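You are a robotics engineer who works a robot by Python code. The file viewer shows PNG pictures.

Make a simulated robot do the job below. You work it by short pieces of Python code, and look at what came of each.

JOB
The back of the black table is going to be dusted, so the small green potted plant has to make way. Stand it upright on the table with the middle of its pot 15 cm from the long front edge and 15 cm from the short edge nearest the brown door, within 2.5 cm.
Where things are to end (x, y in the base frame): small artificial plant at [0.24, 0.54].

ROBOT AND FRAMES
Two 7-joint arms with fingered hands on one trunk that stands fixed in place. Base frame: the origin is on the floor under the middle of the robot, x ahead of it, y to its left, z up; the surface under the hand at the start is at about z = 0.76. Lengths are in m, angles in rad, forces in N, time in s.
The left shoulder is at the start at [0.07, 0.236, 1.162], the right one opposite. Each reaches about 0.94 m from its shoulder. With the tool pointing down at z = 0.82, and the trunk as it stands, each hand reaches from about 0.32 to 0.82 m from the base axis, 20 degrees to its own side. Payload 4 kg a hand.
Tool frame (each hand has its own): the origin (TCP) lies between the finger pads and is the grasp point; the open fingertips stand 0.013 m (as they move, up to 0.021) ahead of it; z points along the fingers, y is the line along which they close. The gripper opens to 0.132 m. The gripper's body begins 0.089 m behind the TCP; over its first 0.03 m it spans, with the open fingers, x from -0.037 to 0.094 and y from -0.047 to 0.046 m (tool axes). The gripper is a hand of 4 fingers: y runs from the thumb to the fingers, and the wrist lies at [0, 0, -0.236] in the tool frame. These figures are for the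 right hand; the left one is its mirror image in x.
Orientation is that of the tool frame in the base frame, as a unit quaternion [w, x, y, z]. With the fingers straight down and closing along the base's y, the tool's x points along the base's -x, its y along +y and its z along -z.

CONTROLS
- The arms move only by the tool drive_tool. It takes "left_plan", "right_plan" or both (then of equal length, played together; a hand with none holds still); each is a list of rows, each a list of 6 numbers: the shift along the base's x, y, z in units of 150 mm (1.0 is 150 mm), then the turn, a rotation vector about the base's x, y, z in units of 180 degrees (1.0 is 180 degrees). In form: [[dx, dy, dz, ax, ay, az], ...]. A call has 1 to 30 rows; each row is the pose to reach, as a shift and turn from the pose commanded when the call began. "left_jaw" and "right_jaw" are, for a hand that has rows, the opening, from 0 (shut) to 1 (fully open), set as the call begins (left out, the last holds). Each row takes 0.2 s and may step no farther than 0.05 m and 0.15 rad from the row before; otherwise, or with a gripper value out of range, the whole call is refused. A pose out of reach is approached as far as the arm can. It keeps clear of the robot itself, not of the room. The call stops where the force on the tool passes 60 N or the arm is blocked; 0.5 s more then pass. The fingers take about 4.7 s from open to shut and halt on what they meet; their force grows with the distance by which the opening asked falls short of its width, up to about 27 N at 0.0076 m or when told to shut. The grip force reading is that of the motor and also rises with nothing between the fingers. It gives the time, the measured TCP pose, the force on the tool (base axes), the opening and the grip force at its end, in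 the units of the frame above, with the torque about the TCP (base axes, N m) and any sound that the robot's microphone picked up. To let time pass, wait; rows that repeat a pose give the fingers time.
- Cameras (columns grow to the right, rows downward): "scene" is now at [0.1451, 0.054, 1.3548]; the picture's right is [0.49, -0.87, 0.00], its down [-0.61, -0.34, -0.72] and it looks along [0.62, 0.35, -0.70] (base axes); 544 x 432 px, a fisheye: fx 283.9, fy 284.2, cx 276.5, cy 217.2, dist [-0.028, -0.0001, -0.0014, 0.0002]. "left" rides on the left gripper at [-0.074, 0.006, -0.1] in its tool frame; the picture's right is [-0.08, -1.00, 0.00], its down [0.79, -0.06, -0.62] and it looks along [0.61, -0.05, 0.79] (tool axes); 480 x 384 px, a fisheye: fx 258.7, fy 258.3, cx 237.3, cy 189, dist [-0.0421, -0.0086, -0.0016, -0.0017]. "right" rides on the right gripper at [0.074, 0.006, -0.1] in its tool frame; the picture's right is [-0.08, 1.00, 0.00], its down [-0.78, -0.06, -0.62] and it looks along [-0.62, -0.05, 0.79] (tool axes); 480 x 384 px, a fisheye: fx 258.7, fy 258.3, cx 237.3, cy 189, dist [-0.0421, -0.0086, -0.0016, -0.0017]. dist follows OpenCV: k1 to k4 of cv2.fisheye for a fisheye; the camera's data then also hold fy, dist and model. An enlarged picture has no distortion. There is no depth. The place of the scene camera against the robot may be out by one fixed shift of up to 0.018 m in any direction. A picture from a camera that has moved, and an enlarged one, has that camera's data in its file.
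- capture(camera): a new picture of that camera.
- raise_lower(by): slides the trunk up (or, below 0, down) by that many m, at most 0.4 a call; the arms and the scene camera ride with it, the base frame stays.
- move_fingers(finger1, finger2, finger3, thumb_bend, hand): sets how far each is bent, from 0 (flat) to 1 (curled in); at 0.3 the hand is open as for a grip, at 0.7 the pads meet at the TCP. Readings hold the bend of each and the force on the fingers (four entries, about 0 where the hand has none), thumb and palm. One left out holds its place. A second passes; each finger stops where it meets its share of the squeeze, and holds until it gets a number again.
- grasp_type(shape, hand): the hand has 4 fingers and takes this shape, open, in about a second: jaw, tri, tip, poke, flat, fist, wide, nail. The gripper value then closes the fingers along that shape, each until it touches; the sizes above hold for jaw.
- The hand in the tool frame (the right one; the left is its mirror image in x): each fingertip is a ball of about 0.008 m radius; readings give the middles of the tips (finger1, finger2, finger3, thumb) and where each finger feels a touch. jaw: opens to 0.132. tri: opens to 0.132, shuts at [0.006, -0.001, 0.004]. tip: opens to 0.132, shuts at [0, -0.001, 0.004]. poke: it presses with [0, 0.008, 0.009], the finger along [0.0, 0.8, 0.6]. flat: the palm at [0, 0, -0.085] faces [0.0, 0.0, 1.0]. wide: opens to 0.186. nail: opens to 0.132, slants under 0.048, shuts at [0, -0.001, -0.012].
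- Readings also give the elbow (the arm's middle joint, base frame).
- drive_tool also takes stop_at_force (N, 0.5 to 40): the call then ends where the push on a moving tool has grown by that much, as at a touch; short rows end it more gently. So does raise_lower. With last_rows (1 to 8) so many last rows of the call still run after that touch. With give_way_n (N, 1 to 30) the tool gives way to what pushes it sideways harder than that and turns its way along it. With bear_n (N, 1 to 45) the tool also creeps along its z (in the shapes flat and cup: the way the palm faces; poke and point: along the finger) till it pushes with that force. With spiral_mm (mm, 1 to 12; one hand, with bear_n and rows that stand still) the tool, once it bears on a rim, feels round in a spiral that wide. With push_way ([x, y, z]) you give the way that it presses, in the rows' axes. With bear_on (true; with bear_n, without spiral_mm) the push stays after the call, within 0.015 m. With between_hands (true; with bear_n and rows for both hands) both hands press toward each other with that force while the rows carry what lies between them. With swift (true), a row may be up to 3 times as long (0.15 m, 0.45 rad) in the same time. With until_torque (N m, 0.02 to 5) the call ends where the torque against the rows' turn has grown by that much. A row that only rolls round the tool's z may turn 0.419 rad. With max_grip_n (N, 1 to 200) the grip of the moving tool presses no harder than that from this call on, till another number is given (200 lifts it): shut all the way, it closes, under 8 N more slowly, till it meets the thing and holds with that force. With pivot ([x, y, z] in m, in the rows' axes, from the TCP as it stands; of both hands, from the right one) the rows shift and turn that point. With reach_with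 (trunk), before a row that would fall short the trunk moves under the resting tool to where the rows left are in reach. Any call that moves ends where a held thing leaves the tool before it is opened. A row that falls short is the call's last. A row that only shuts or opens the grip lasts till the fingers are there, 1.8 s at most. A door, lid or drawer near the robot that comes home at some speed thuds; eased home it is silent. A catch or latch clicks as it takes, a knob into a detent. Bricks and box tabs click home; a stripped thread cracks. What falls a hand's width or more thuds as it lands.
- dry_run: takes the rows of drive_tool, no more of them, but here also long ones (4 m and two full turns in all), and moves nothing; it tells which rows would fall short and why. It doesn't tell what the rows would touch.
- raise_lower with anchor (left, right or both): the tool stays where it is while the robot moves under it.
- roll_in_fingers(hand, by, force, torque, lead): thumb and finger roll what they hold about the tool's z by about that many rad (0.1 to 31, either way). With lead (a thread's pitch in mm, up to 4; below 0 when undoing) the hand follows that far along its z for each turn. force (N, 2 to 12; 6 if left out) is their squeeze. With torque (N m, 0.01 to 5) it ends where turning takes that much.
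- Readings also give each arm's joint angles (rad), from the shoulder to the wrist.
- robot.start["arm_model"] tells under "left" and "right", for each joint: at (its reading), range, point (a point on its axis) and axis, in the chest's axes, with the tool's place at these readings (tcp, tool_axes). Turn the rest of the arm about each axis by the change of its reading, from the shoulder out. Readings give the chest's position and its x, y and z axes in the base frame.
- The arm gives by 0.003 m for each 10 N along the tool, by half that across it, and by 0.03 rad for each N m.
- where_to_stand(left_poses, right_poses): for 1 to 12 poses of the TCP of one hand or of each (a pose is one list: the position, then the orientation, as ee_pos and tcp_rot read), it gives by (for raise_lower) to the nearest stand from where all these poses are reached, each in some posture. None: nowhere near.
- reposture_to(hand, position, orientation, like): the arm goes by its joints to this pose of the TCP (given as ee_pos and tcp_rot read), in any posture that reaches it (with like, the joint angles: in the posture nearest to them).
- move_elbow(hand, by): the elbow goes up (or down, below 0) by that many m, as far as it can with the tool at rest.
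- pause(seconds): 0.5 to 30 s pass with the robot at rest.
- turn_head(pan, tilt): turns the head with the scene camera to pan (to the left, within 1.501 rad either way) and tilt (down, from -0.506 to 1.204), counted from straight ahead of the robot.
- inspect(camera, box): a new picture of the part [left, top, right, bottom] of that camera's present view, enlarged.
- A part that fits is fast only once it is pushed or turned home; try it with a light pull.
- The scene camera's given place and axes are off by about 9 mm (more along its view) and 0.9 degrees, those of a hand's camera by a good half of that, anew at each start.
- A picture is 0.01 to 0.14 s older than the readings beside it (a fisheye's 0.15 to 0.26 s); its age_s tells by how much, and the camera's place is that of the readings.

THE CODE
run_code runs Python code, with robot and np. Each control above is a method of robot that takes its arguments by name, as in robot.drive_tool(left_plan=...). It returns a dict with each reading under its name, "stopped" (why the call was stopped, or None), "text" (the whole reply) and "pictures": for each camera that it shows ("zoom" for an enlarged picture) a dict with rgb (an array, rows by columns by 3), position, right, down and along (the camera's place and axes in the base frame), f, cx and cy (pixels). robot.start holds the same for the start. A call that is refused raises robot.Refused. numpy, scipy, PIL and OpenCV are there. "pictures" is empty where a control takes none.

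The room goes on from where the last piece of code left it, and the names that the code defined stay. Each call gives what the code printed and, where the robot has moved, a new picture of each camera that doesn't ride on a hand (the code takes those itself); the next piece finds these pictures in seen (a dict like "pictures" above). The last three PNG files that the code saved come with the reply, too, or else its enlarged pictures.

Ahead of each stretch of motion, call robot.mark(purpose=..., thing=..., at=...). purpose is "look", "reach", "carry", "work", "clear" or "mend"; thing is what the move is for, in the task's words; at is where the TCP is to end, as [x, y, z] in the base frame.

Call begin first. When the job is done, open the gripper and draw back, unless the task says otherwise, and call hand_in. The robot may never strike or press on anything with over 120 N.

Request:
begin()

```text
The code runs in /workdir/runs/start0.
time_s: 0.0
left_ee_pos: [0.2031, 0.635, 1.138]
left_tcp_rot: [-0.001, 0.0, 1.0, 0.0]
left_ft_force: [0.5, -0.3, 0.8]
left_ft_torque: [0.0, 0.02, 0.01]
left_grip_width: 0.1317
left_finger_force: 0.0
left_shape: jaw
left_bend: [0.3, 0.3, 0.3, 0.3]
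left_finger forces: [0.0, 0.1, 0.0, 0.1, 0.0, 0.0]
left_fingertips: [[-0.0234, 0.0741, 0.0051], [0.0, 0.0746, 0.005], [0.0226, 0.0729, 0.0053], [-0.001, -0.0761, 0.004]]
left_joint angles: [2.456, 0.23, 1.223, 1.731, 1.461, 0.848, -2.171]
left_elbow: [0.2711, 0.3438, 1.4231]
right_ee_pos: [0.6252, 0.017, 1.0271]
right_tcp_rot: [-0.001, -0.001, 1.0, 0.0]
right_ft_force: [0.0, -0.2, 0.1]
right_ft_torque: [0.0, -0.02, -0.02]
right_grip_width: 0.1316
right_finger_force: 0.1
right_shape: jaw
right_bend: [0.3, 0.3, 0.3, 0.3]
right_finger forces: [0.1, 0.0, 0.1, 0.1, 0.0, 0.0]
right_fingertips: [[0.0228, 0.0734, 0.005], [0.0001, 0.0737, 0.0058], [-0.0235, 0.0741, 0.0052], [-0.0001, -0.075, 0.0042]]
right_joint angles: [2.096, -0.197, -2.152, 0.82, -1.461, 0.833, 0.906]
right_elbow: [0.3716, -0.1372, 1.3156]
trunk travel left (down, up): [-0.641, 0.299]
chest position: [0.0031, 0.0024, 1.1621]
chest axes: [[1.0, 0.0004, -0.0032], [-0.0004, 1.0, -0.002], [0.0032, 0.002, 1.0]]
head pan, tilt: [0.513, 0.768]
at 0 s; pictures: scene
```

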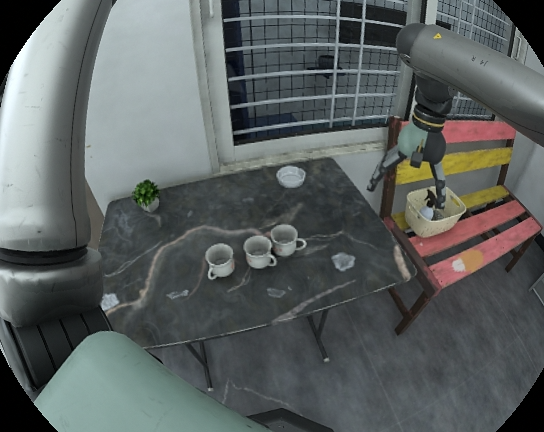

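```python
from PIL import Image
import cv2
print(robot.start.keys())
s=robot.start['pictures']['scene']
print({k:v for k,v in s.items() if k!='rgb'})
Image.fromarray(s['rgb']).resize((1360,1080),Image.LANCZOS).save('s0.png')
z=robot.inspect(camera='scene',box=[106,160,186,230])
print(z['text'])
z0=z['pictures']['zoom']
print({k:v for k,v in z0.items() if k!='rgb'}, z0['rgb'].shape)
Image.fromarray(z0['rgb']).save('z0.png')
l=robot.capture(camera='left')
l0=l['pictures']['left']
print({k:v for k,v in l0.items() if k!='rgb'})
Image.fromarray(l0['rgb']).resize((1200,960),Image.LANCZOS).save('l0.png')
print(robot.start['arm_model'])
```

```text
dict_keys(['stopped', 'text', 'time_s', 'left_ee_pos', 'left_tcp_rot', 'left_ft_force', 'left_ft_torque', 'left_grip_width', 'left_finger_force', 'left_shape', 'left_bend', 'left_finger forces', 'left_fingertips', 'left_joint angles', 'left_elbow', 'right_ee_pos', 'right_tcp_rot', 'right_ft_force', 'right_ft_torque', 'right_grip_width', 'right_finger_force', 'right_shape', 'right_bend', 'right_finger forces', 'right_fingertips', 'right_joint angles', 'right_elbow', 'trunk travel left (down, up)', 'chest position', 'chest axes', 'head pan, tilt', 'pictures', 'arm_model'])
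{'position': array([0.1451, 0.054 , 1.3548]), 'right': array([ 4.919e-01, -8.706e-01,  2.000e-04]), 'down': array([-0.6075, -0.3434, -0.7162]), 'along': array([ 0.6236,  0.3522, -0.6979]), 'f': 283.9, 'cx': 276.5, 'cy': 217.2, 'fy': 284.2, 'dist': array([-0.028 , -0.0001, -0.0014,  0.0002]), 'model': 'fisheye', 'age_s': 0.213}
5.10 times; it has an f, cx and cy of its own
{'position': array([0.1451, 0.054 , 1.3548]), 'right': array([ 4.919e-01, -8.706e-01,  2.000e-04]), 'down': array([-0.6075, -0.3434, -0.7162]), 'along': array([ 0.6236,  0.3522, -0.6979]), 'f': 1447.7, 'cx': 1023.1, 'cy': 405.6, 'age_s': 0.213} (544, 544, 3)
{'position': array([0.2777, 0.6396, 1.236 ]), 'right': array([ 0.078 , -0.997 ,  0.0023]), 'down': array([-0.7841, -0.06  ,  0.6176]), 'along': array([-0.6156, -0.05  , -0.7864]), 'f': 258.7, 'cx': 237.3, 'cy': 189.0, 'fy': 258.3, 'dist': array([-0.0421, -0.0086, -0.0016, -0.0017]), 'model': 'fisheye', 'age_s': 0.179}
{'left': {'at': [2.45568, 0.23126, 1.22417, 1.73137, 1.46136, 0.84771, -2.17049], 'range': [[-1.15192, 2.96706], [-0.40143, 2.56563], [-2.56563, 2.56563], [0.03491, 2.51327], [-1.46608, 1.46608], [-2.00713, 2.00713], [-3.00197, 3.00197]], 'point': [[0.0663, 0.1599, 0.0008], [0.0663, 0.2332, 0.001], [0.1303, 0.2569, 0.0797], [0.267, 0.341, 0.265], [0.146, 0.5956, 0.2683], [0.1949, 0.6289, 0.2168], [0.1952, 0.6291, 0.1618]], 'axis': [[0.0, -1.0, -0.002], [-0.7758, -0.0013, 0.6309], [-0.6141, -0.2276, -0.7557], [-0.6806, -0.3321, 0.6531], [-0.5423, -0.3711, -0.7538], [-0.5641, 0.8257, -0.0006], [-0.0054, -0.0029, 1.0]], 'slides': [False, False, False, False, False, False, False], 'tcp': [0.1962, 0.6296, -0.0196], 'tool_axes': [[-1.0, 0.0004, -0.0054], [0.0004, 1.0, 0.0029], [0.0054, 0.0029, -1.0]]}, 'right': {'at': [2.09684, -0.19757, -2.15251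, 0.81996, -1.46136, 0.83217, 0.90583], 'range': [[-1.15192, 2.96706], [-0.40143, 2.56563], [-2.56563, 2.56563], [0.03491, 2.51327], [-1.46608, 1.46608], [-2.00713, 2.00713], [-3.00197, 3.00197]], 'point': [[0.0663, -0.1646, 0.0002], [0.0663, -0.2378, 0.0], [0.1545, -0.2175, 0.0517], [0.3645, -0.1442, 0.1547], [0.5706, 0.0481, 0.1589], [0.6166, 0.0124, 0.1062], [0.6169, 0.0126, 0.0512]], 'axis': [[0.0, -1.0, -0.002], [0.5049, 0.0017, -0.8632], [0.8464, 0.1954, 0.4955], [-0.515, 0.5374, 0.6678], [0.5261, -0.4169, 0.7412], [0.6165, 0.7874, 0.0053], [0.0054, 0.0025, -1.0]], 'slides': [False, False, False, False, False, False, False], 'tcp': [0.6179, 0.013, -0.1301], 'tool_axes': [[-1.0, -0.0007, -0.0054], [-0.0007, 1.0, 0.0025], [0.0054, 0.0025, -1.0]]}}
at 0 s; pictures: s0.png, z0.png, l0.png
```

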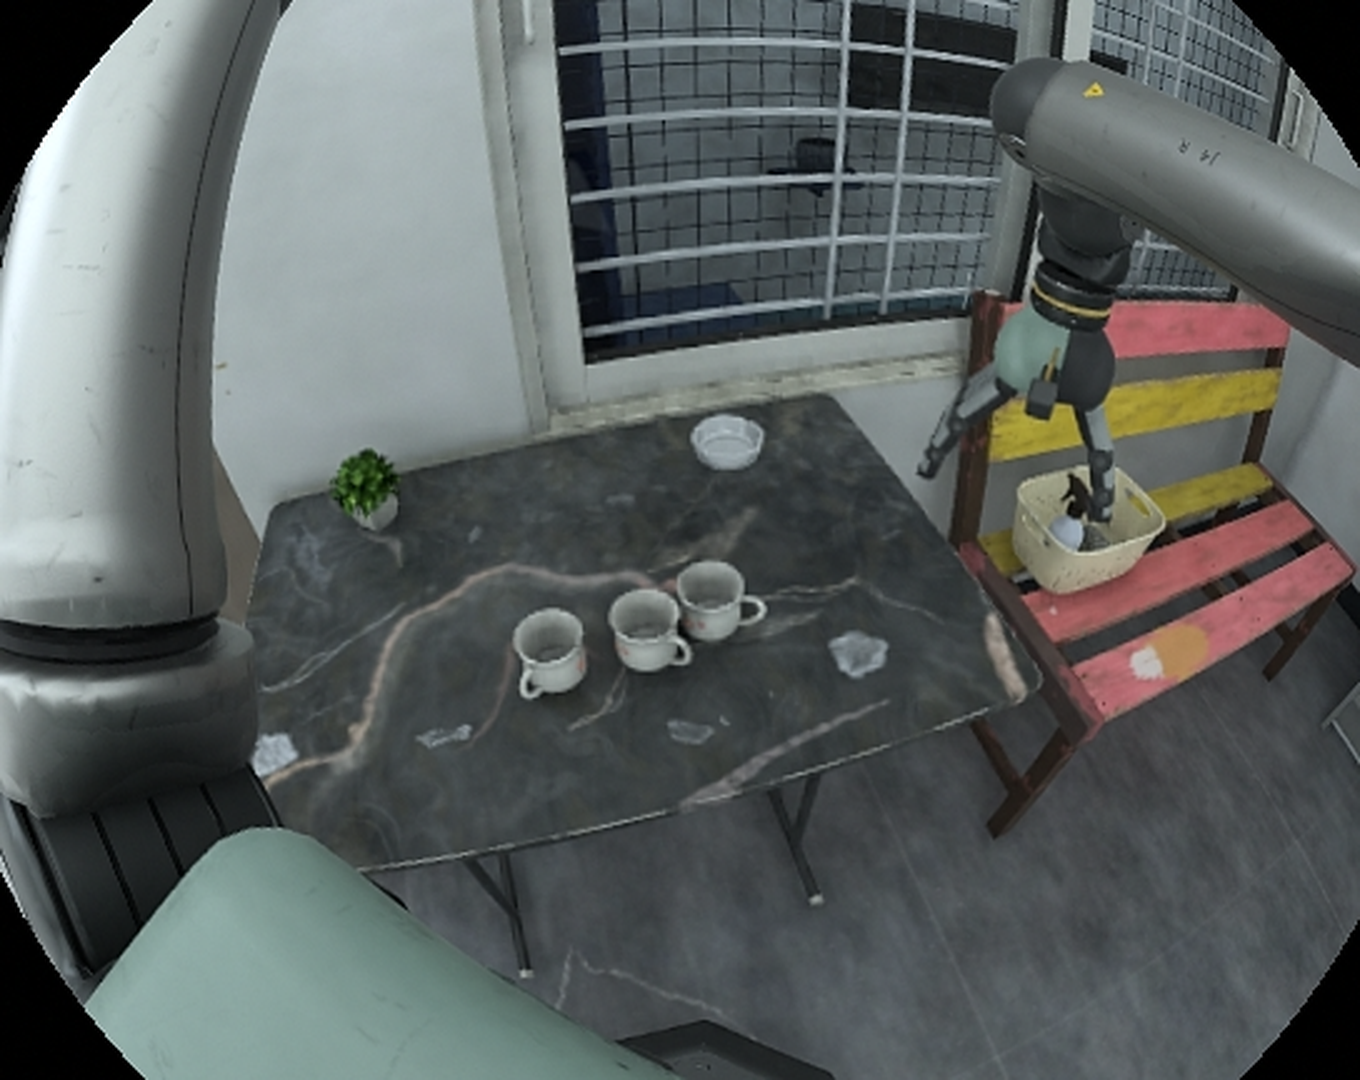

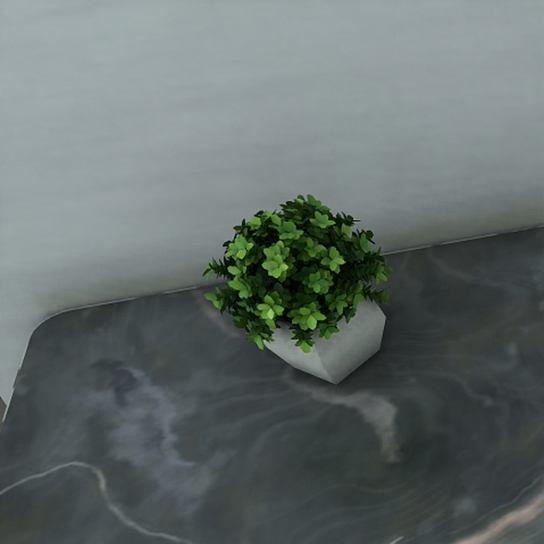

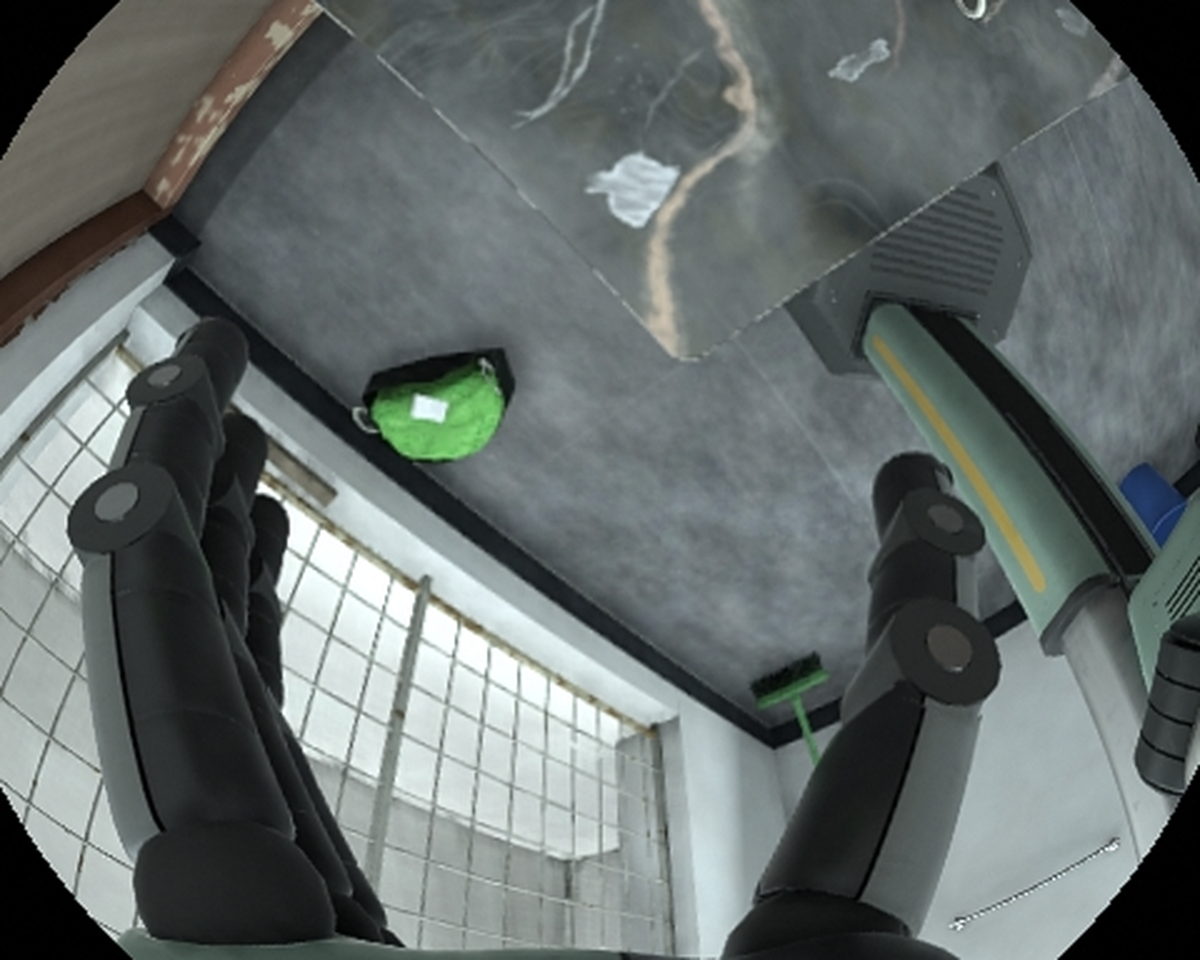

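```python
def ray(p,u,v):
    fy=p.get('fy',p['f'])
    if p.get('model')=='fisheye':
        K=np.array([[p['f'],0,p['cx']],[0,fy,p['cy']],[0,0,1.]])
        x,y=cv2.fisheye.undistortPoints(np.array([[[u,v]]],float),K,np.array(p['dist'],float)).ravel()
    else:
        x=(u-p['cx'])/p['f'];y=(v-p['cy'])/fy
    d=x*p['right']+y*p['down']+p['along']
    return d/np.linalg.norm(d)
def onz(p,u,v,z=0.76):
    d=ray(p,u,v);return p['position']+d*(z-p['position'][2])/d[2]
def proj(p,P):
    P=np.asarray(P,float)
    d=P-p['position']
    x=d@p['right'];y=d@p['down'];z=d@p['along']
    fy=p.get('fy',p['f'])
    if p.get('model')=='fisheye':
        r=np.hypot(x,y);th=np.arctan2(r,z);k=p['dist']
        td=th*(1+k[0]*th**2+k[1]*th**4+k[2]*th**6+k[3]*th**8)
        return np.stack([p['cx']+p['f']*td*x/np.maximum(r,1e-9),p['cy']+fy*td*y/np.maximum(r,1e-9)],-1)
    return np.stack([p['cx']+p['f']*x/z,p['cy']+fy*y/z],-1)
def tri(obs):
    A=np.zeros((3,3));b=np.zeros(3)
    for p,u,v in obs:
        d=ray(p,u,v);M=np.eye(3)-np.outer(d,d);A+=M;b+=M@p['position']
    X=np.linalg.solve(A,b)
    return X,[np.linalg.norm(np.cross(X-p['position'],ray(p,u,v))) for p,u,v in obs]
def ortho(p,z=0.76,xr=(-0.1,1.1),yr=(-0.3,1.2),res=0.00125):
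    xs=np.arange(xr[1],xr[0],-res);ys=np.arange(yr[1],yr[0],-res)
    X,Y=np.meshgrid(xs,ys,indexing='ij')
    uv=proj(p,np.stack([X,Y,np.full_like(X,z)],-1)).astype(np.float32)
    im=cv2.remap(p['rgb'],uv[...,0],uv[...,1],cv2.INTER_CUBIC)
    for x in np.arange(np.ceil(xr[0]*10)/10,xr[1],0.1):
        r=int(round((xr[1]-x)/res));cv2.line(im,(0,r),(im.shape[1],r),(255,255,0),1);cv2.putText(im,'x%.1f'%x,(2,r-2),0,0.45,(255,0,0),1)
    for y in np.arange(np.ceil(yr[0]*10)/10,yr[1],0.1):
        c=int(round((yr[1]-y)/res));cv2.line(im,(c,0),(c,im.shape[0]),(255,255,0),1);cv2.putText(im,'y%.1f'%y,(c+2,12),0,0.45,(255,0,0),1)
    return im
np.set_printoptions(precision=4,suppress=True)
Image.fromarray(ortho(s)).save('o_s.png')
Image.fromarray(ortho(l0)).save('o_l.png')
print(tri([(s,275/2.5,750/2.5),(l0,635/2.5,188/2.5)]))
print(tri([(s,445/2.5,736/2.5),(l0,860/2.5,60/2.5)]))
print(tri([(s,356/2.5,732/2.5),(l0,730/2.5,95/2.5)]))
for uv in [(335,384),(380,349),(293,366)]:
    print(onz(z0,*uv))
z1=robot.inspect(camera='scene',box=[124,174,172,220])['pictures']['zoom']
print({k:v for k,v in z1.items() if k!='rgb'})
Image.fromarray(z1['rgb']).resize((1088,1088),Image.LANCZOS).save('z1.png')
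```

```text
(array([0.1804, 0.5962, 0.7495]), [np.float64(0.00909814238968564), np.float64(0.009098142389685567)])
(array([0.3138, 0.4379, 0.752 ]), [np.float64(0.005359326930076062), np.float64(0.00535932693007618)])
(array([0.2612, 0.5333, 0.7422]), [np.float64(0.0059357811343653324), np.float64(0.005935781134365388)])
[0.4903 0.7213 0.76  ]
[0.5258 0.7219 0.76  ]
[0.4889 0.756  0.76  ]
{'position': array([0.1451, 0.054 , 1.3548]), 'right': array([ 0.4919, -0.8706,  0.0002]), 'down': array([-0.6075, -0.3434, -0.7162]), 'along': array([ 0.6236,  0.3522, -0.6979]), 'f': 2029.4, 'cx': 1281.1, 'cy': 435.5, 'age_s': 0.213}
at 0 s; pictures: o_s.png, o_l.png, z1.png
```

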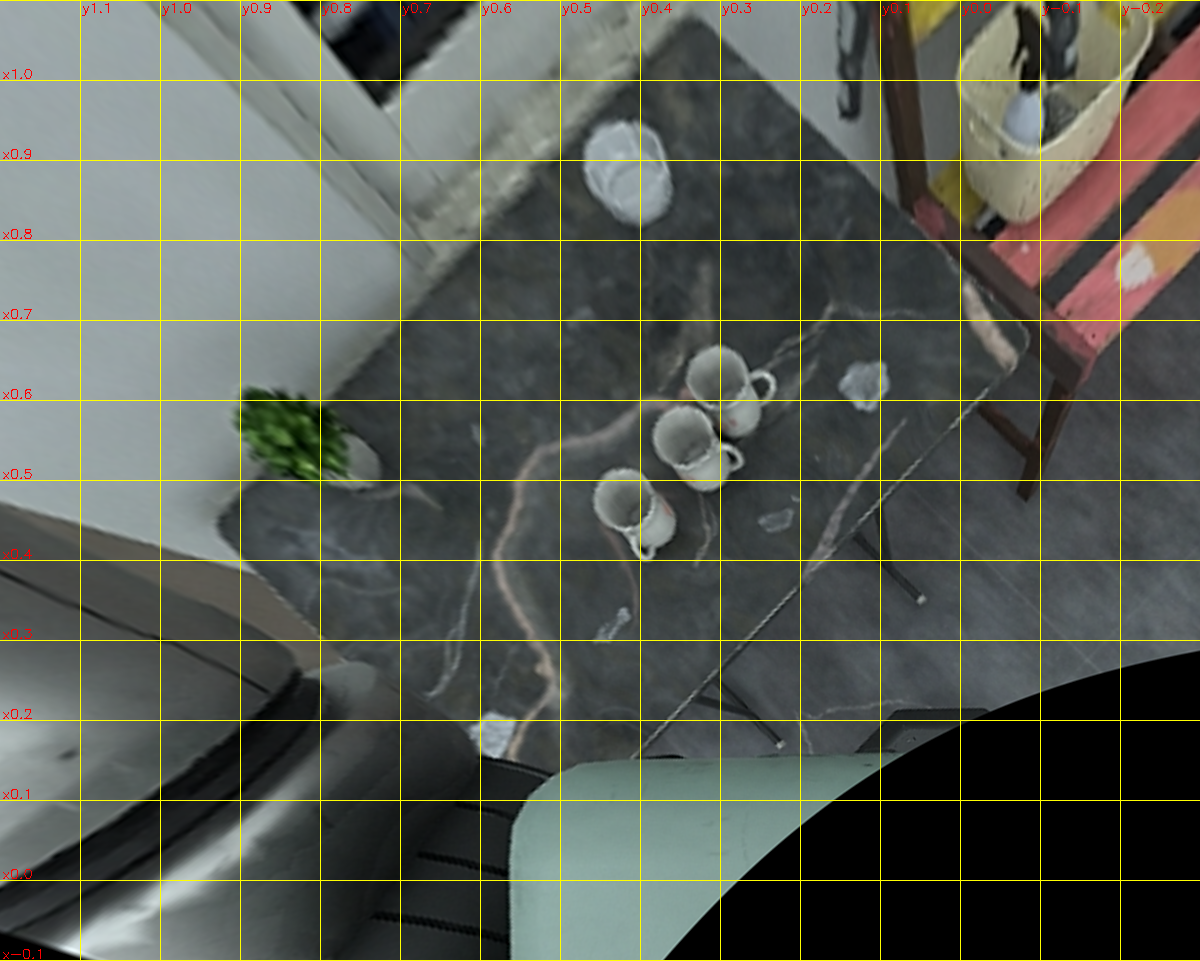

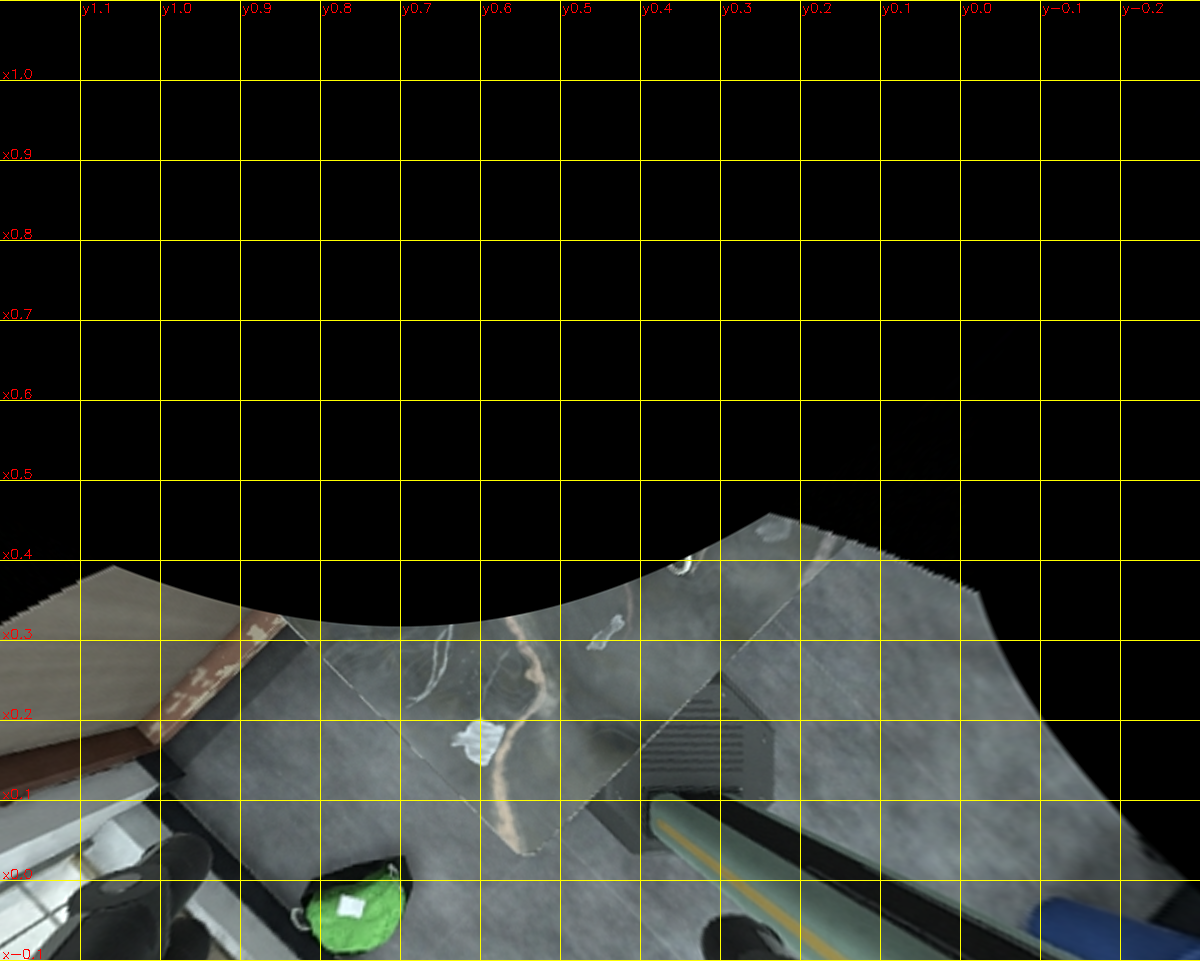

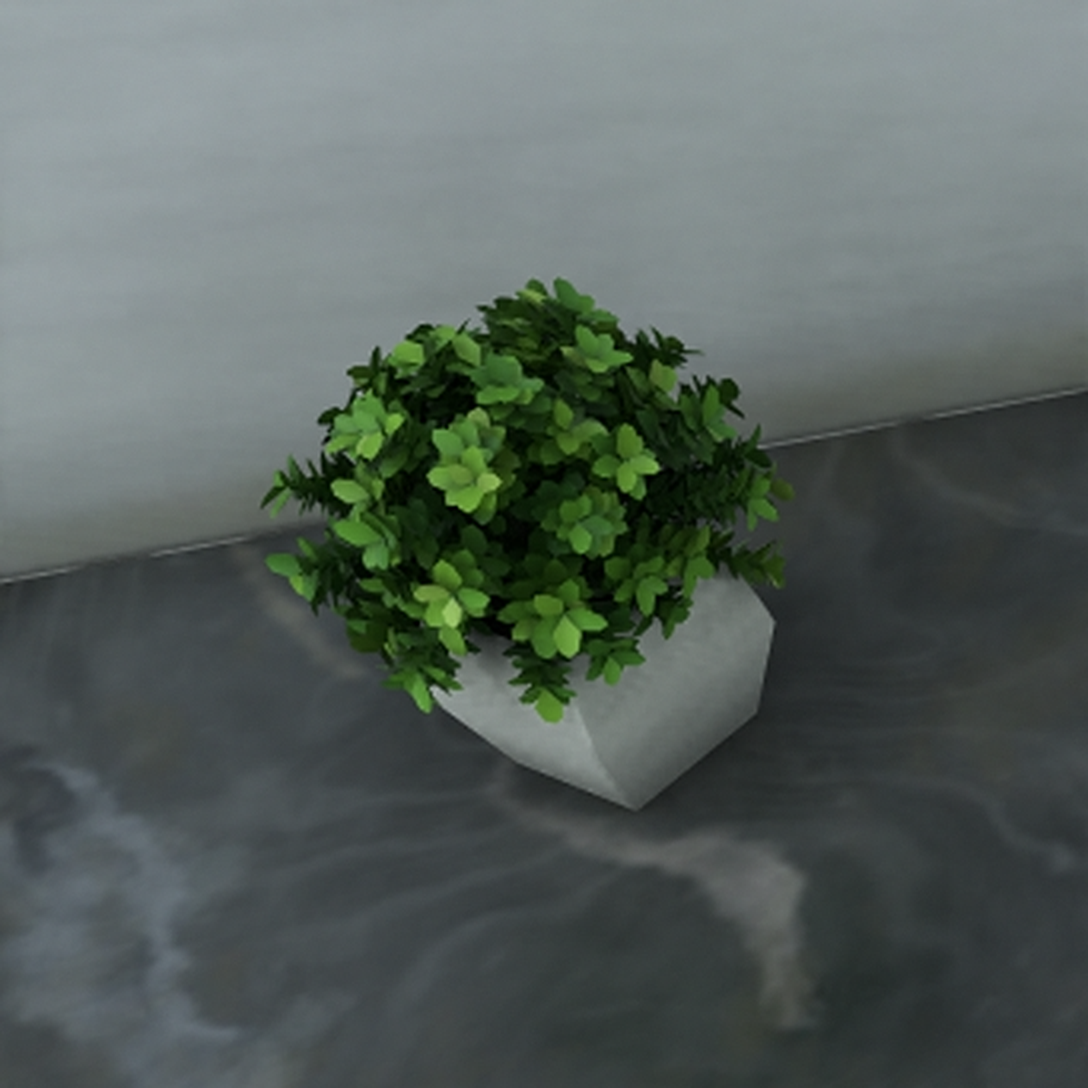

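```python
for uv in [(637,810),(757,712),(517,762),(775,622),(435,700),(575,705)]:
    print(uv,[onz(z1,uv[0]/2,uv[1]/2,z) for z in (0.76,0.78,0.80)])
for uv in [(262,500),(793,490),(550,280),(550,720),(465,470)]:
    print(uv,[onz(z1,uv[0]/2,uv[1]/2,z) for z in (0.82,0.84,0.86,0.88)])
im=z1['rgb'][260:430,190:420].astype(float)
im=np.clip((im-40)*2.0,0,255).astype(np.uint8)
Image.fromarray(im).resize((1150,850),Image.BICUBIC).save('z1c.png')
r0=robot.capture(camera='right')['pictures']['right']
Image.fromarray(r0['rgb']).resize((960,768),Image.LANCZOS).save('r0.png')
```

```text
(637, 810) [array([0.4908, 0.7207, 0.76  ]), array([0.4792, 0.6983, 0.78  ]), array([0.4675, 0.6759, 0.8   ])]
(757, 712) [array([0.5257, 0.7224, 0.76  ]), array([0.5129, 0.7   , 0.78  ]), array([0.5001, 0.6775, 0.8   ])]
(517, 762) [array([0.4887, 0.7551, 0.76  ]), array([0.4771, 0.7316, 0.78  ]), array([0.4655, 0.708 , 0.8   ])]
(775, 622) [array([0.5491, 0.7421, 0.76  ]), array([0.5355, 0.7189, 0.78  ]), array([0.522 , 0.6958, 0.8   ])]
(435, 700) [array([0.4937, 0.787 , 0.76  ]), array([0.482 , 0.7623, 0.78  ]), array([0.4702, 0.7377, 0.8   ])]
(575, 705) [array([0.5077, 0.7589, 0.76  ]), array([0.4955, 0.7352, 0.78  ]), array([0.4833, 0.7115, 0.8   ])]
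(262, 500) [array([0.4836, 0.7955, 0.82  ]), array([0.4709, 0.7677, 0.84  ]), array([0.4583, 0.74  , 0.86  ]), array([0.4456, 0.7123, 0.88  ])]
(793, 490) [array([0.5404, 0.7017, 0.82  ]), array([0.5256, 0.6775, 0.84  ]), array([0.5108, 0.6533, 0.86  ]), array([0.496, 0.629, 0.88 ])]
(550, 280) [array([0.5668, 0.8051, 0.82  ]), array([0.5511, 0.777 , 0.84  ]), array([0.5353, 0.7489, 0.86  ]), array([0.5195, 0.7208, 0.88  ])]
(550, 720) [array([0.4656, 0.6886, 0.82  ]), array([0.4536, 0.6648, 0.84  ]), array([0.4416, 0.6411, 0.86  ]), array([0.4296, 0.6174, 0.88  ])]
(465, 470) [array([0.5113, 0.7668, 0.82  ]), array([0.4976, 0.7401, 0.84  ]), array([0.4839, 0.7135, 0.86  ]), array([0.4702, 0.6868, 0.88  ])]
at 0 s; pictures: z1c.png, r0.png
```

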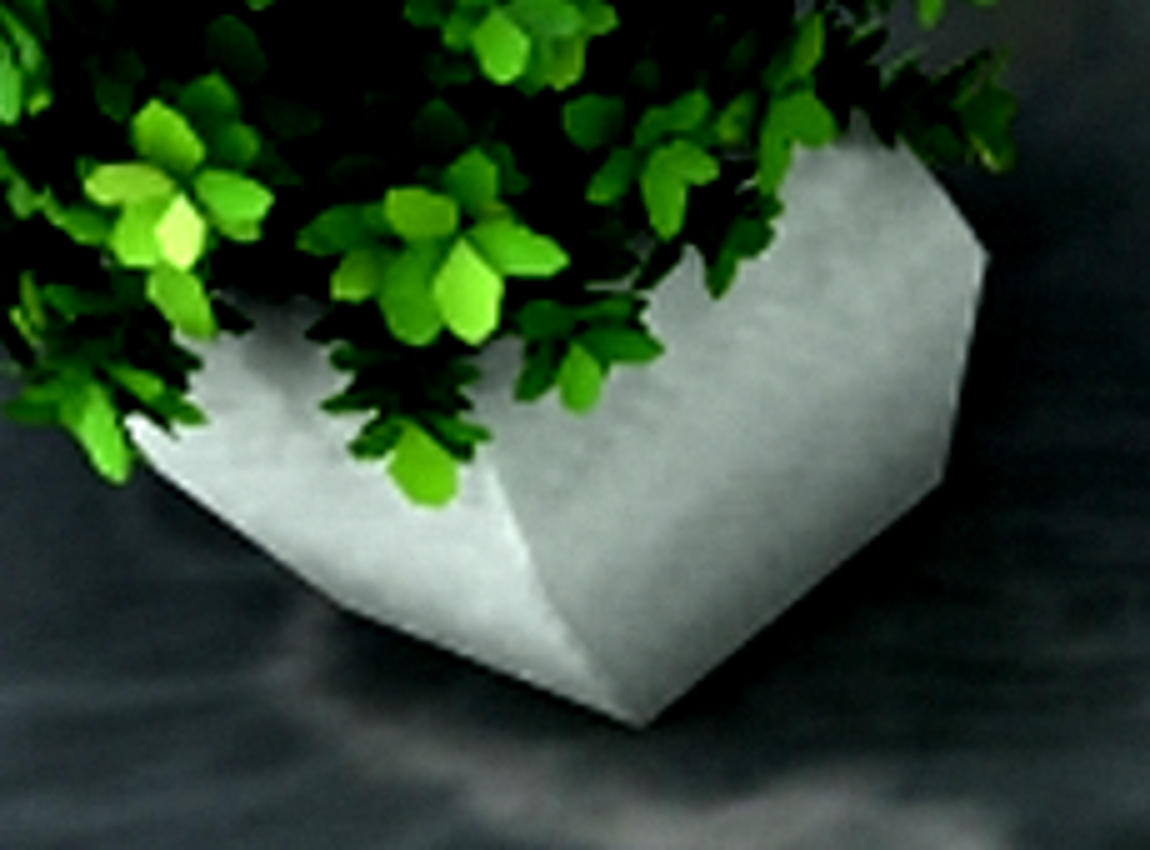

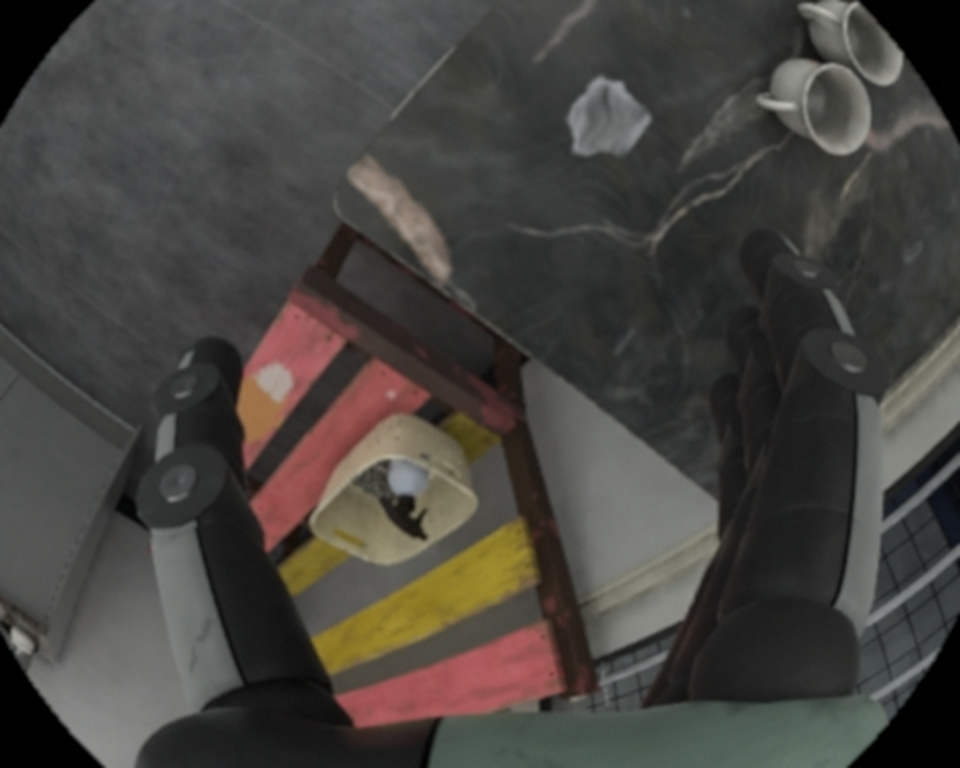

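```python
from scipy.spatial.transform import Rotation as R, Slerp
def q2R(q): return R.from_quat([q[1],q[2],q[3],q[0]])
def R2q(r):
    q=r.as_quat();return [float(q[3]),float(q[0]),float(q[1]),float(q[2])]
Rdown=R.from_matrix(np.diag([-1.,1,-1]))
def Rg(pitch,yaw): # pitch below horizontal
    return R.from_euler('z',yaw,degrees=True)*R.from_euler('y',-(90-pitch),degrees=True)*Rdown
def row(p0,R0,p,Rt):
    return [float(v) for v in np.r_[(np.array(p)-p0)/0.15,(Rt*R0.inv()).as_rotvec()/np.pi]]
p0=np.array(robot.start['left_ee_pos']);R0=q2R(robot.start['left_tcp_rot'])
print(Rg(22,3).as_matrix())
for pitch,yaw,yaw2 in [(22,3,3),(22,3,25),(30,3,3),(22,93,93)]:
    a=np.array([np.cos(np.radians(yaw)),np.sin(np.radians(yaw)),0])
    G=np.array([0.505,0.745,0.785])
    rows=[row(p0,R0,G-0.11*a+[0,0,0.05],Rg(pitch,yaw)),row(p0,R0,G,Rg(pitch,yaw)),row(p0,R0,G+[-0.02,-0.02,0.05],Rg(pitch,yaw)),
          row(p0,R0,[0.235,0.54,0.83],Rg(pitch,yaw2)),row(p0,R0,[0.235,0.54,0.785],Rg(pitch,yaw2)),row(p0,R0,np.array([0.235,0.54,0.84])-0.12*a,Rg(pitch,yaw2))]
    d=robot.dry_run(left_plan=rows)
    print(pitch,yaw,yaw2,d['text'])
```

```text
[[-0.3741 -0.0523  0.9259]
 [-0.0196  0.9986  0.0485]
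 [-0.9272 -0.     -0.3746]]
22 3 3 left hand would fall short: row 4, 5, 6 (row 4: joint 5, 7 at its end (1 is at the shoulder); short by 0.152 m and 0.0 rad; another posture of the arm reaches the last pose; with reach_with the robot looks for a place from which the rows are in reach)
left fingertips at the last pose, as now bent (base frame): [[0.124, 0.606, 0.86], [0.115, 0.606, 0.839], [0.107, 0.605, 0.818], [0.122, 0.456, 0.839]]
22 3 25 left hand would fall short: row 4, 5, 6 (row 4: joint 5, 7 at its end (1 is at the shoulder); short by 0.164 m and 0.209 rad; the last pose is in reach with the trunk moved by 0.1 m; with reach_with the robot looks for a place from which the rows are in reach)
left fingertips at the last pose, as now bent (base frame): [[0.095, 0.604, 0.86], [0.087, 0.601, 0.839], [0.08, 0.597, 0.818], [0.15, 0.464, 0.839]]
30 3 3 left hand would fall short: row 4, 5, 6 (row 4: joint 5, 7 at its end (1 is at the shoulder); short by 0.121 m and 0.0 rad; another posture of the arm reaches the last pose; with reach_with the robot looks for a place from which the rows are in reach)
left fingertips at the last pose, as now bent (base frame): [[0.126, 0.606, 0.858], [0.115, 0.606, 0.838], [0.103, 0.605, 0.819], [0.122, 0.456, 0.839]]
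22 93 93 left hand would fall short: row 4, 5, 6 (row 4: joint 2, 3 at its end (1 is at the shoulder); short by 0.078 m and 0.0 rad; no clear posture reaches the last pose from here; with reach_with the robot looks for a place from which the rows are in reach)
left fingertips at the last pose, as now bent (base frame): [[0.166, 0.427, 0.86], [0.166, 0.419, 0.839], [0.167, 0.41, 0.818], [0.316, 0.426, 0.839]]
at 0 s; pictures: scene
```

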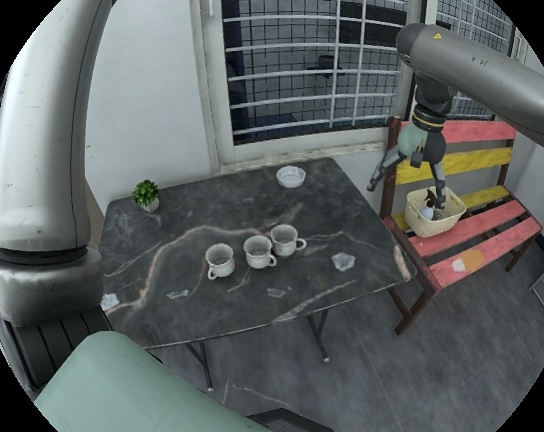

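```python
from scipy.optimize import least_squares
am=robot.start['arm_model']['left']
at=np.array(am['at']);rng=np.array(am['range']);PT=np.array(am['point']);AX=np.array(am['axis']);AX/=np.linalg.norm(AX,axis=1)[:,None]
TA=np.array(am['tool_axes']).T
cp=np.array(robot.start['chest position']);CA=np.array(robot.start['chest axes']).T
def fk(q,dz=0,full=False):
    Rm=np.eye(3);t=np.zeros(3);pts=[]
    for i in range(7):
        pts.append(Rm@PT[i]+t)
        Ri=R.from_rotvec(AX[i]*(q[i]-at[i])).as_matrix()
        t=t+Rm@(PT[i]-Ri@PT[i]);Rm=Rm@Ri
    p=CA@(Rm@np.array(am['tcp'])+t)+cp+[0,0,dz];Ro=CA@Rm@TA
    if full: return p,Ro,np.array([CA@x+cp+[0,0,dz] for x in pts])
    return p,Ro
print(fk(at,full=True))
def ik(p,Rt,q0,dz=0,w=0.002,ref=None):
    mid=rng.mean(1) if ref is None else ref;half=(rng[:,1]-rng[:,0])/2
    def f(q):
        a,b=fk(q,dz)
        return np.r_[(a-p)*3,(R.from_matrix(b)*Rt.inv()).as_rotvec(),w*(q-mid)/half]
    r=least_squares(f,np.clip(q0,rng[:,0]+.02,rng[:,1]-.02),bounds=(rng[:,0]+.01,rng[:,1]-.01),max_nfev=150)
    return r.x,np.linalg.norm(r.fun[:6])
rs=np.random.RandomState(0)
for name,p,Rt in [('pre',[0.395,0.74,0.835],Rg(22,3)),('grasp',[0.505,0.745,0.785],Rg(22,3)),('place3',[0.235,0.54,0.785],Rg(22,3)),('place25',[0.235,0.54,0.785],Rg(22,25)),('place-20',[0.235,0.54,0.785],Rg(22,-20)),('start',p0,R0)]:
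    sols=[]
    for k in range(10):
        q,e=ik(np.array(p),Rt,rs.uniform(rng[:,0],rng[:,1]),w=0.02)
        if e<0.01 and not any(np.abs(q-x).max()<0.2 for x in sols): sols.append(q)
    print(name)
    for q in sols: print('  ',q.round(2),'elbow',fk(q,full=True)[2][3].round(3))
```

```text
(array([0.199 , 0.632 , 1.1406]), array([[-1.    ,  0.    ,  0.0022],
       [-0.    ,  1.    ,  0.0009],
       [-0.0022,  0.0009, -1.    ]]), array([[0.0693, 0.1623, 1.1624],
       [0.0693, 0.2356, 1.1624],
       [0.1336, 0.2595, 1.2409],
       [0.2708, 0.344 , 1.4256],
       [0.1497, 0.5986, 1.4287],
       [0.1984, 0.6318, 1.377 ],
       [0.1986, 0.6319, 1.322 ]]))
pre
   [ 0.33  1.76 -1.69  1.39  1.    0.17 -2.83] elbow [0.054 0.583 1.194]
   [ 1.62  2.01 -2.32  1.5   0.29  0.42  2.99] elbow [-0.057  0.559  1.135]
   [ 1.01  0.43  1.93  1.5   0.11 -1.92 -0.41] elbow [0.321 0.406 0.991]
grasp
   [ 1.04  0.4   1.96  1.22  0.05 -1.6  -0.39] elbow [0.33  0.398 0.997]
   [ 0.08  1.51 -1.1   1.15  0.66  0.26 -2.92] elbow [0.088 0.58  1.113]
   [-0.31  0.89  0.63  1.14 -0.68  0.26  2.21] elbow [0.03  0.516 0.959]
place3
   [-1.14  0.16  0.94  2.05 -0.55  0.34  2.19] elbow [-0.231  0.317  1.005]
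place25
place-20
   [ 0.38  1.7  -2.26  1.69  1.46  0.4   2.98] elbow [0.044 0.583 1.173]
   [-1.14  0.45  1.    1.79 -0.85  0.66  1.99] elbow [-0.197  0.412  1.022]
start
   [ 0.43  2.55 -0.64  1.72 -1.46  0.85  2.8 ] elbow [-0.025  0.445  1.425]
   [ 2.48  0.22  1.27  1.73  1.4   0.87 -2.18] elbow [0.265 0.342 1.431]
at 0 s; pictures: none, as the robot has not moved
```

```python
def dirv(y): return np.array([np.cos(np.radians(y)),np.sin(np.radians(y)),0])
for pitch in (22,30):
  for yaw in (3,93):
    for yaw2 in (35,50,65,80,100,120):
        G=np.array([0.508,0.743,0.785])
        rows=[row(p0,R0,G-0.11*dirv(yaw)+[0,0,0.05],Rg(pitch,yaw)),row(p0,R0,G,Rg(pitch,yaw)),row(p0,R0,G+[-0.02,-0.02,0.05],Rg(pitch,yaw)),
          row(p0,R0,[0.24,0.54,0.83],Rg(pitch,yaw2)),row(p0,R0,[0.24,0.54,0.785],Rg(pitch,yaw2)),row(p0,R0,np.array([0.24,0.54,0.82])-0.08*dirv(yaw2),Rg(pitch,yaw2))]
        d=robot.dry_run(left_plan=rows)
        print(pitch,yaw,yaw2,d['text'].split('\n')[0][:230])
print(d.keys())
```

```text
22 3 35 left hand would fall short: row 4, 5, 6 (row 4: joint 5, 7 at its end (1 is at the shoulder); short by 0.164 m and 0.314 rad; the last pose is in reach with the trunk moved by 0.15 m; with reach_with the robot looks for a place fr
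22 3 50 left hand would fall short: row 4, 5, 6 (row 4: joint 5, 7 at its end (1 is at the shoulder); short by 0.164 m and 0.454 rad; the last pose is in reach with the trunk moved by 0.05 m; with reach_with the robot looks for a place fr
22 3 65 left hand would fall short: row 4, 5, 6 (row 4: joint 5, 7 at its end (1 is at the shoulder); short by 0.161 m and 0.593 rad; the last pose is in reach with the trunk moved by 0.05 m; with reach_with the robot looks for a place fr
22 3 80 left hand would fall short: row 4, 5, 6 (row 4: joint 5, 7 at its end (1 is at the shoulder); short by 0.153 m and 0.698 rad; the last pose is in reach with the trunk moved by 0.25 m; with reach_with the robot looks for a place fr
22 3 100 left hand would fall short: row 4, 5, 6 (row 4: joint 3, 6 at its end (1 is at the shoulder); short by 0.048 m and 0.279 rad; no clear posture reaches the last pose from here; it does with the tool turned by [-0.384, 0.07, 0.349] 
22 3 120 left hand would fall short: row 4, 5, 6 (row 4: joint 1 at its end (1 is at the shoulder); short by 0.162 m and 1.134 rad; the last pose is in reach with the trunk moved by 0.25 m; with reach_with the robot looks for a place from 
22 93 35 left hand would fall short: row 4, 5, 6 (row 4: the arm would meet the robot's body; short by 0.078 m and 0.262 rad; the last pose is in reach with the trunk moved by 0.15 m; with reach_with the robot looks for a place from which 
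22 93 50 left hand would fall short: row 4, 5, 6 (row 4: the arm would meet the robot's body; short by 0.042 m and 0.105 rad; the last pose is in reach with the trunk moved by 0.05 m; with reach_with the robot looks for a place from which 
22 93 65 left hand would fall short: row 4, 5, 6 (row 4: joint 2, 3 at its end (1 is at the shoulder); short by 0.067 m and 0.105 rad; the last pose is in reach with the trunk moved by 0.05 m; with reach_with the robot looks for a place fr
22 93 80 left hand would fall short: row 4, 5, 6 (row 4: joint 2, 3 at its end (1 is at the shoulder); short by 0.082 m and 0.07 rad; the last pose is in reach with the trunk moved by 0.25 m; with reach_with the robot looks for a place fro
22 93 100 left hand would fall short: row 4, 5, 6 (row 4: joint 2, 3 at its end (1 is at the shoulder); short by 0.07 m and 0.035 rad; no clear posture reaches the last pose from here; it does with the tool turned by [-0.384, 0.07, 0.349] r
22 93 120 left hand would fall short: row 4, 6 (row 4: joint 2, 3 at its end (1 is at the shoulder); short by 0.013 m and 0.017 rad; the last pose is in reach with the trunk moved by 0.25 m; with reach_with the robot looks for a place from 
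30 3 35 left hand would fall short: row 4, 5, 6 (row 4: joint 5, 7 at its end (1 is at the shoulder); short by 0.119 m and 0.227 rad; the last pose is in reach with the trunk moved by 0.15 m; with reach_with the robot looks for a place fr
30 3 50 left hand would fall short: row 4, 5, 6 (row 4: joint 5, 7 at its end (1 is at the shoulder); short by 0.112 m and 0.297 rad; the last pose is in reach with the trunk moved by 0.1 m; with reach_with the robot looks for a place fro
30 3 65 left hand would fall short: row 4, 5, 6 (row 4: joint 5, 7 at its end (1 is at the shoulder); short by 0.104 m and 0.367 rad; the last pose is in reach with the trunk moved by 0.05 m; with reach_with the robot looks for a place fr
30 3 80 left hand would fall short: row 4, 6 (row 4: joint 3, 4 at its end (1 is at the shoulder); short by 0.027 m and 0.122 rad; the last pose is in reach with the trunk moved by 0.15 m; with reach_with the robot looks for a place from 
30 3 100 left hand would fall short: row 4, 5, 6 (row 4: joint 1, 3 at its end (1 is at the shoulder); short by 0.127 m and 0.733 rad; the last pose is in reach with the trunk moved by 0.25 m; with reach_with the robot looks for a place fr
30 3 120 left hand would fall short: row 4, 5, 6 (row 4: joint 1, 3 at its end (1 is at the shoulder); short by 0.161 m and 1.1 rad; the last pose is in reach with the trunk moved by 0.25 m; with reach_with the robot looks for a place from
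30 93 35 left hand would fall short: row 4, 5, 6 (row 4: the arm would meet the robot's body; short by 0.077 m and 0.262 rad; the last pose is in reach with the trunk moved by 0.15 m; with reach_with the robot looks for a place from which 
30 93 50 left hand would fall short: row 4, 5, 6 (row 4: the arm would meet the robot's body; short by 0.04 m and 0.105 rad; the last pose is in reach with the trunk moved by 0.1 m; with reach_with the robot looks for a place from which th
30 93 65 left hand would fall short: row 4, 5, 6 (row 4: the arm would meet the robot's body; short by 0.042 m and 0.07 rad; the last pose is in reach with the trunk moved by 0.05 m; with reach_with the robot looks for a place from which t
30 93 80 left hand would fall short: row 4, 5, 6 (row 4: joint 2, 3 at its end (1 is at the shoulder); short by 0.048 m and 0.035 rad; the last pose is in reach with the trunk moved by 0.15 m; with reach_with the robot looks for a place fr
30 93 100 left hand would fall short: row 4, 5, 6 (row 4: joint 2, 3 at its end (1 is at the shoulder); short by 0.04 m and 0.017 rad; the last pose is in reach with the trunk moved by 0.25 m; with reach_with the robot looks for a place fro
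30 93 120 left hand would fall short: row 6 (row 6: joint 2, 3 at its end (1 is at the shoulder); short by 0.073 m and 0.0 rad; the last pose is in reach with the trunk moved by 0.25 m; with reach_with the robot looks for a place from which
dict_keys(['stopped', 'text', 'left hand would fall short', 'left fingertips at the last pose, as now bent (base frame)', 'pictures'])
at 0 s; pictures: scene
```

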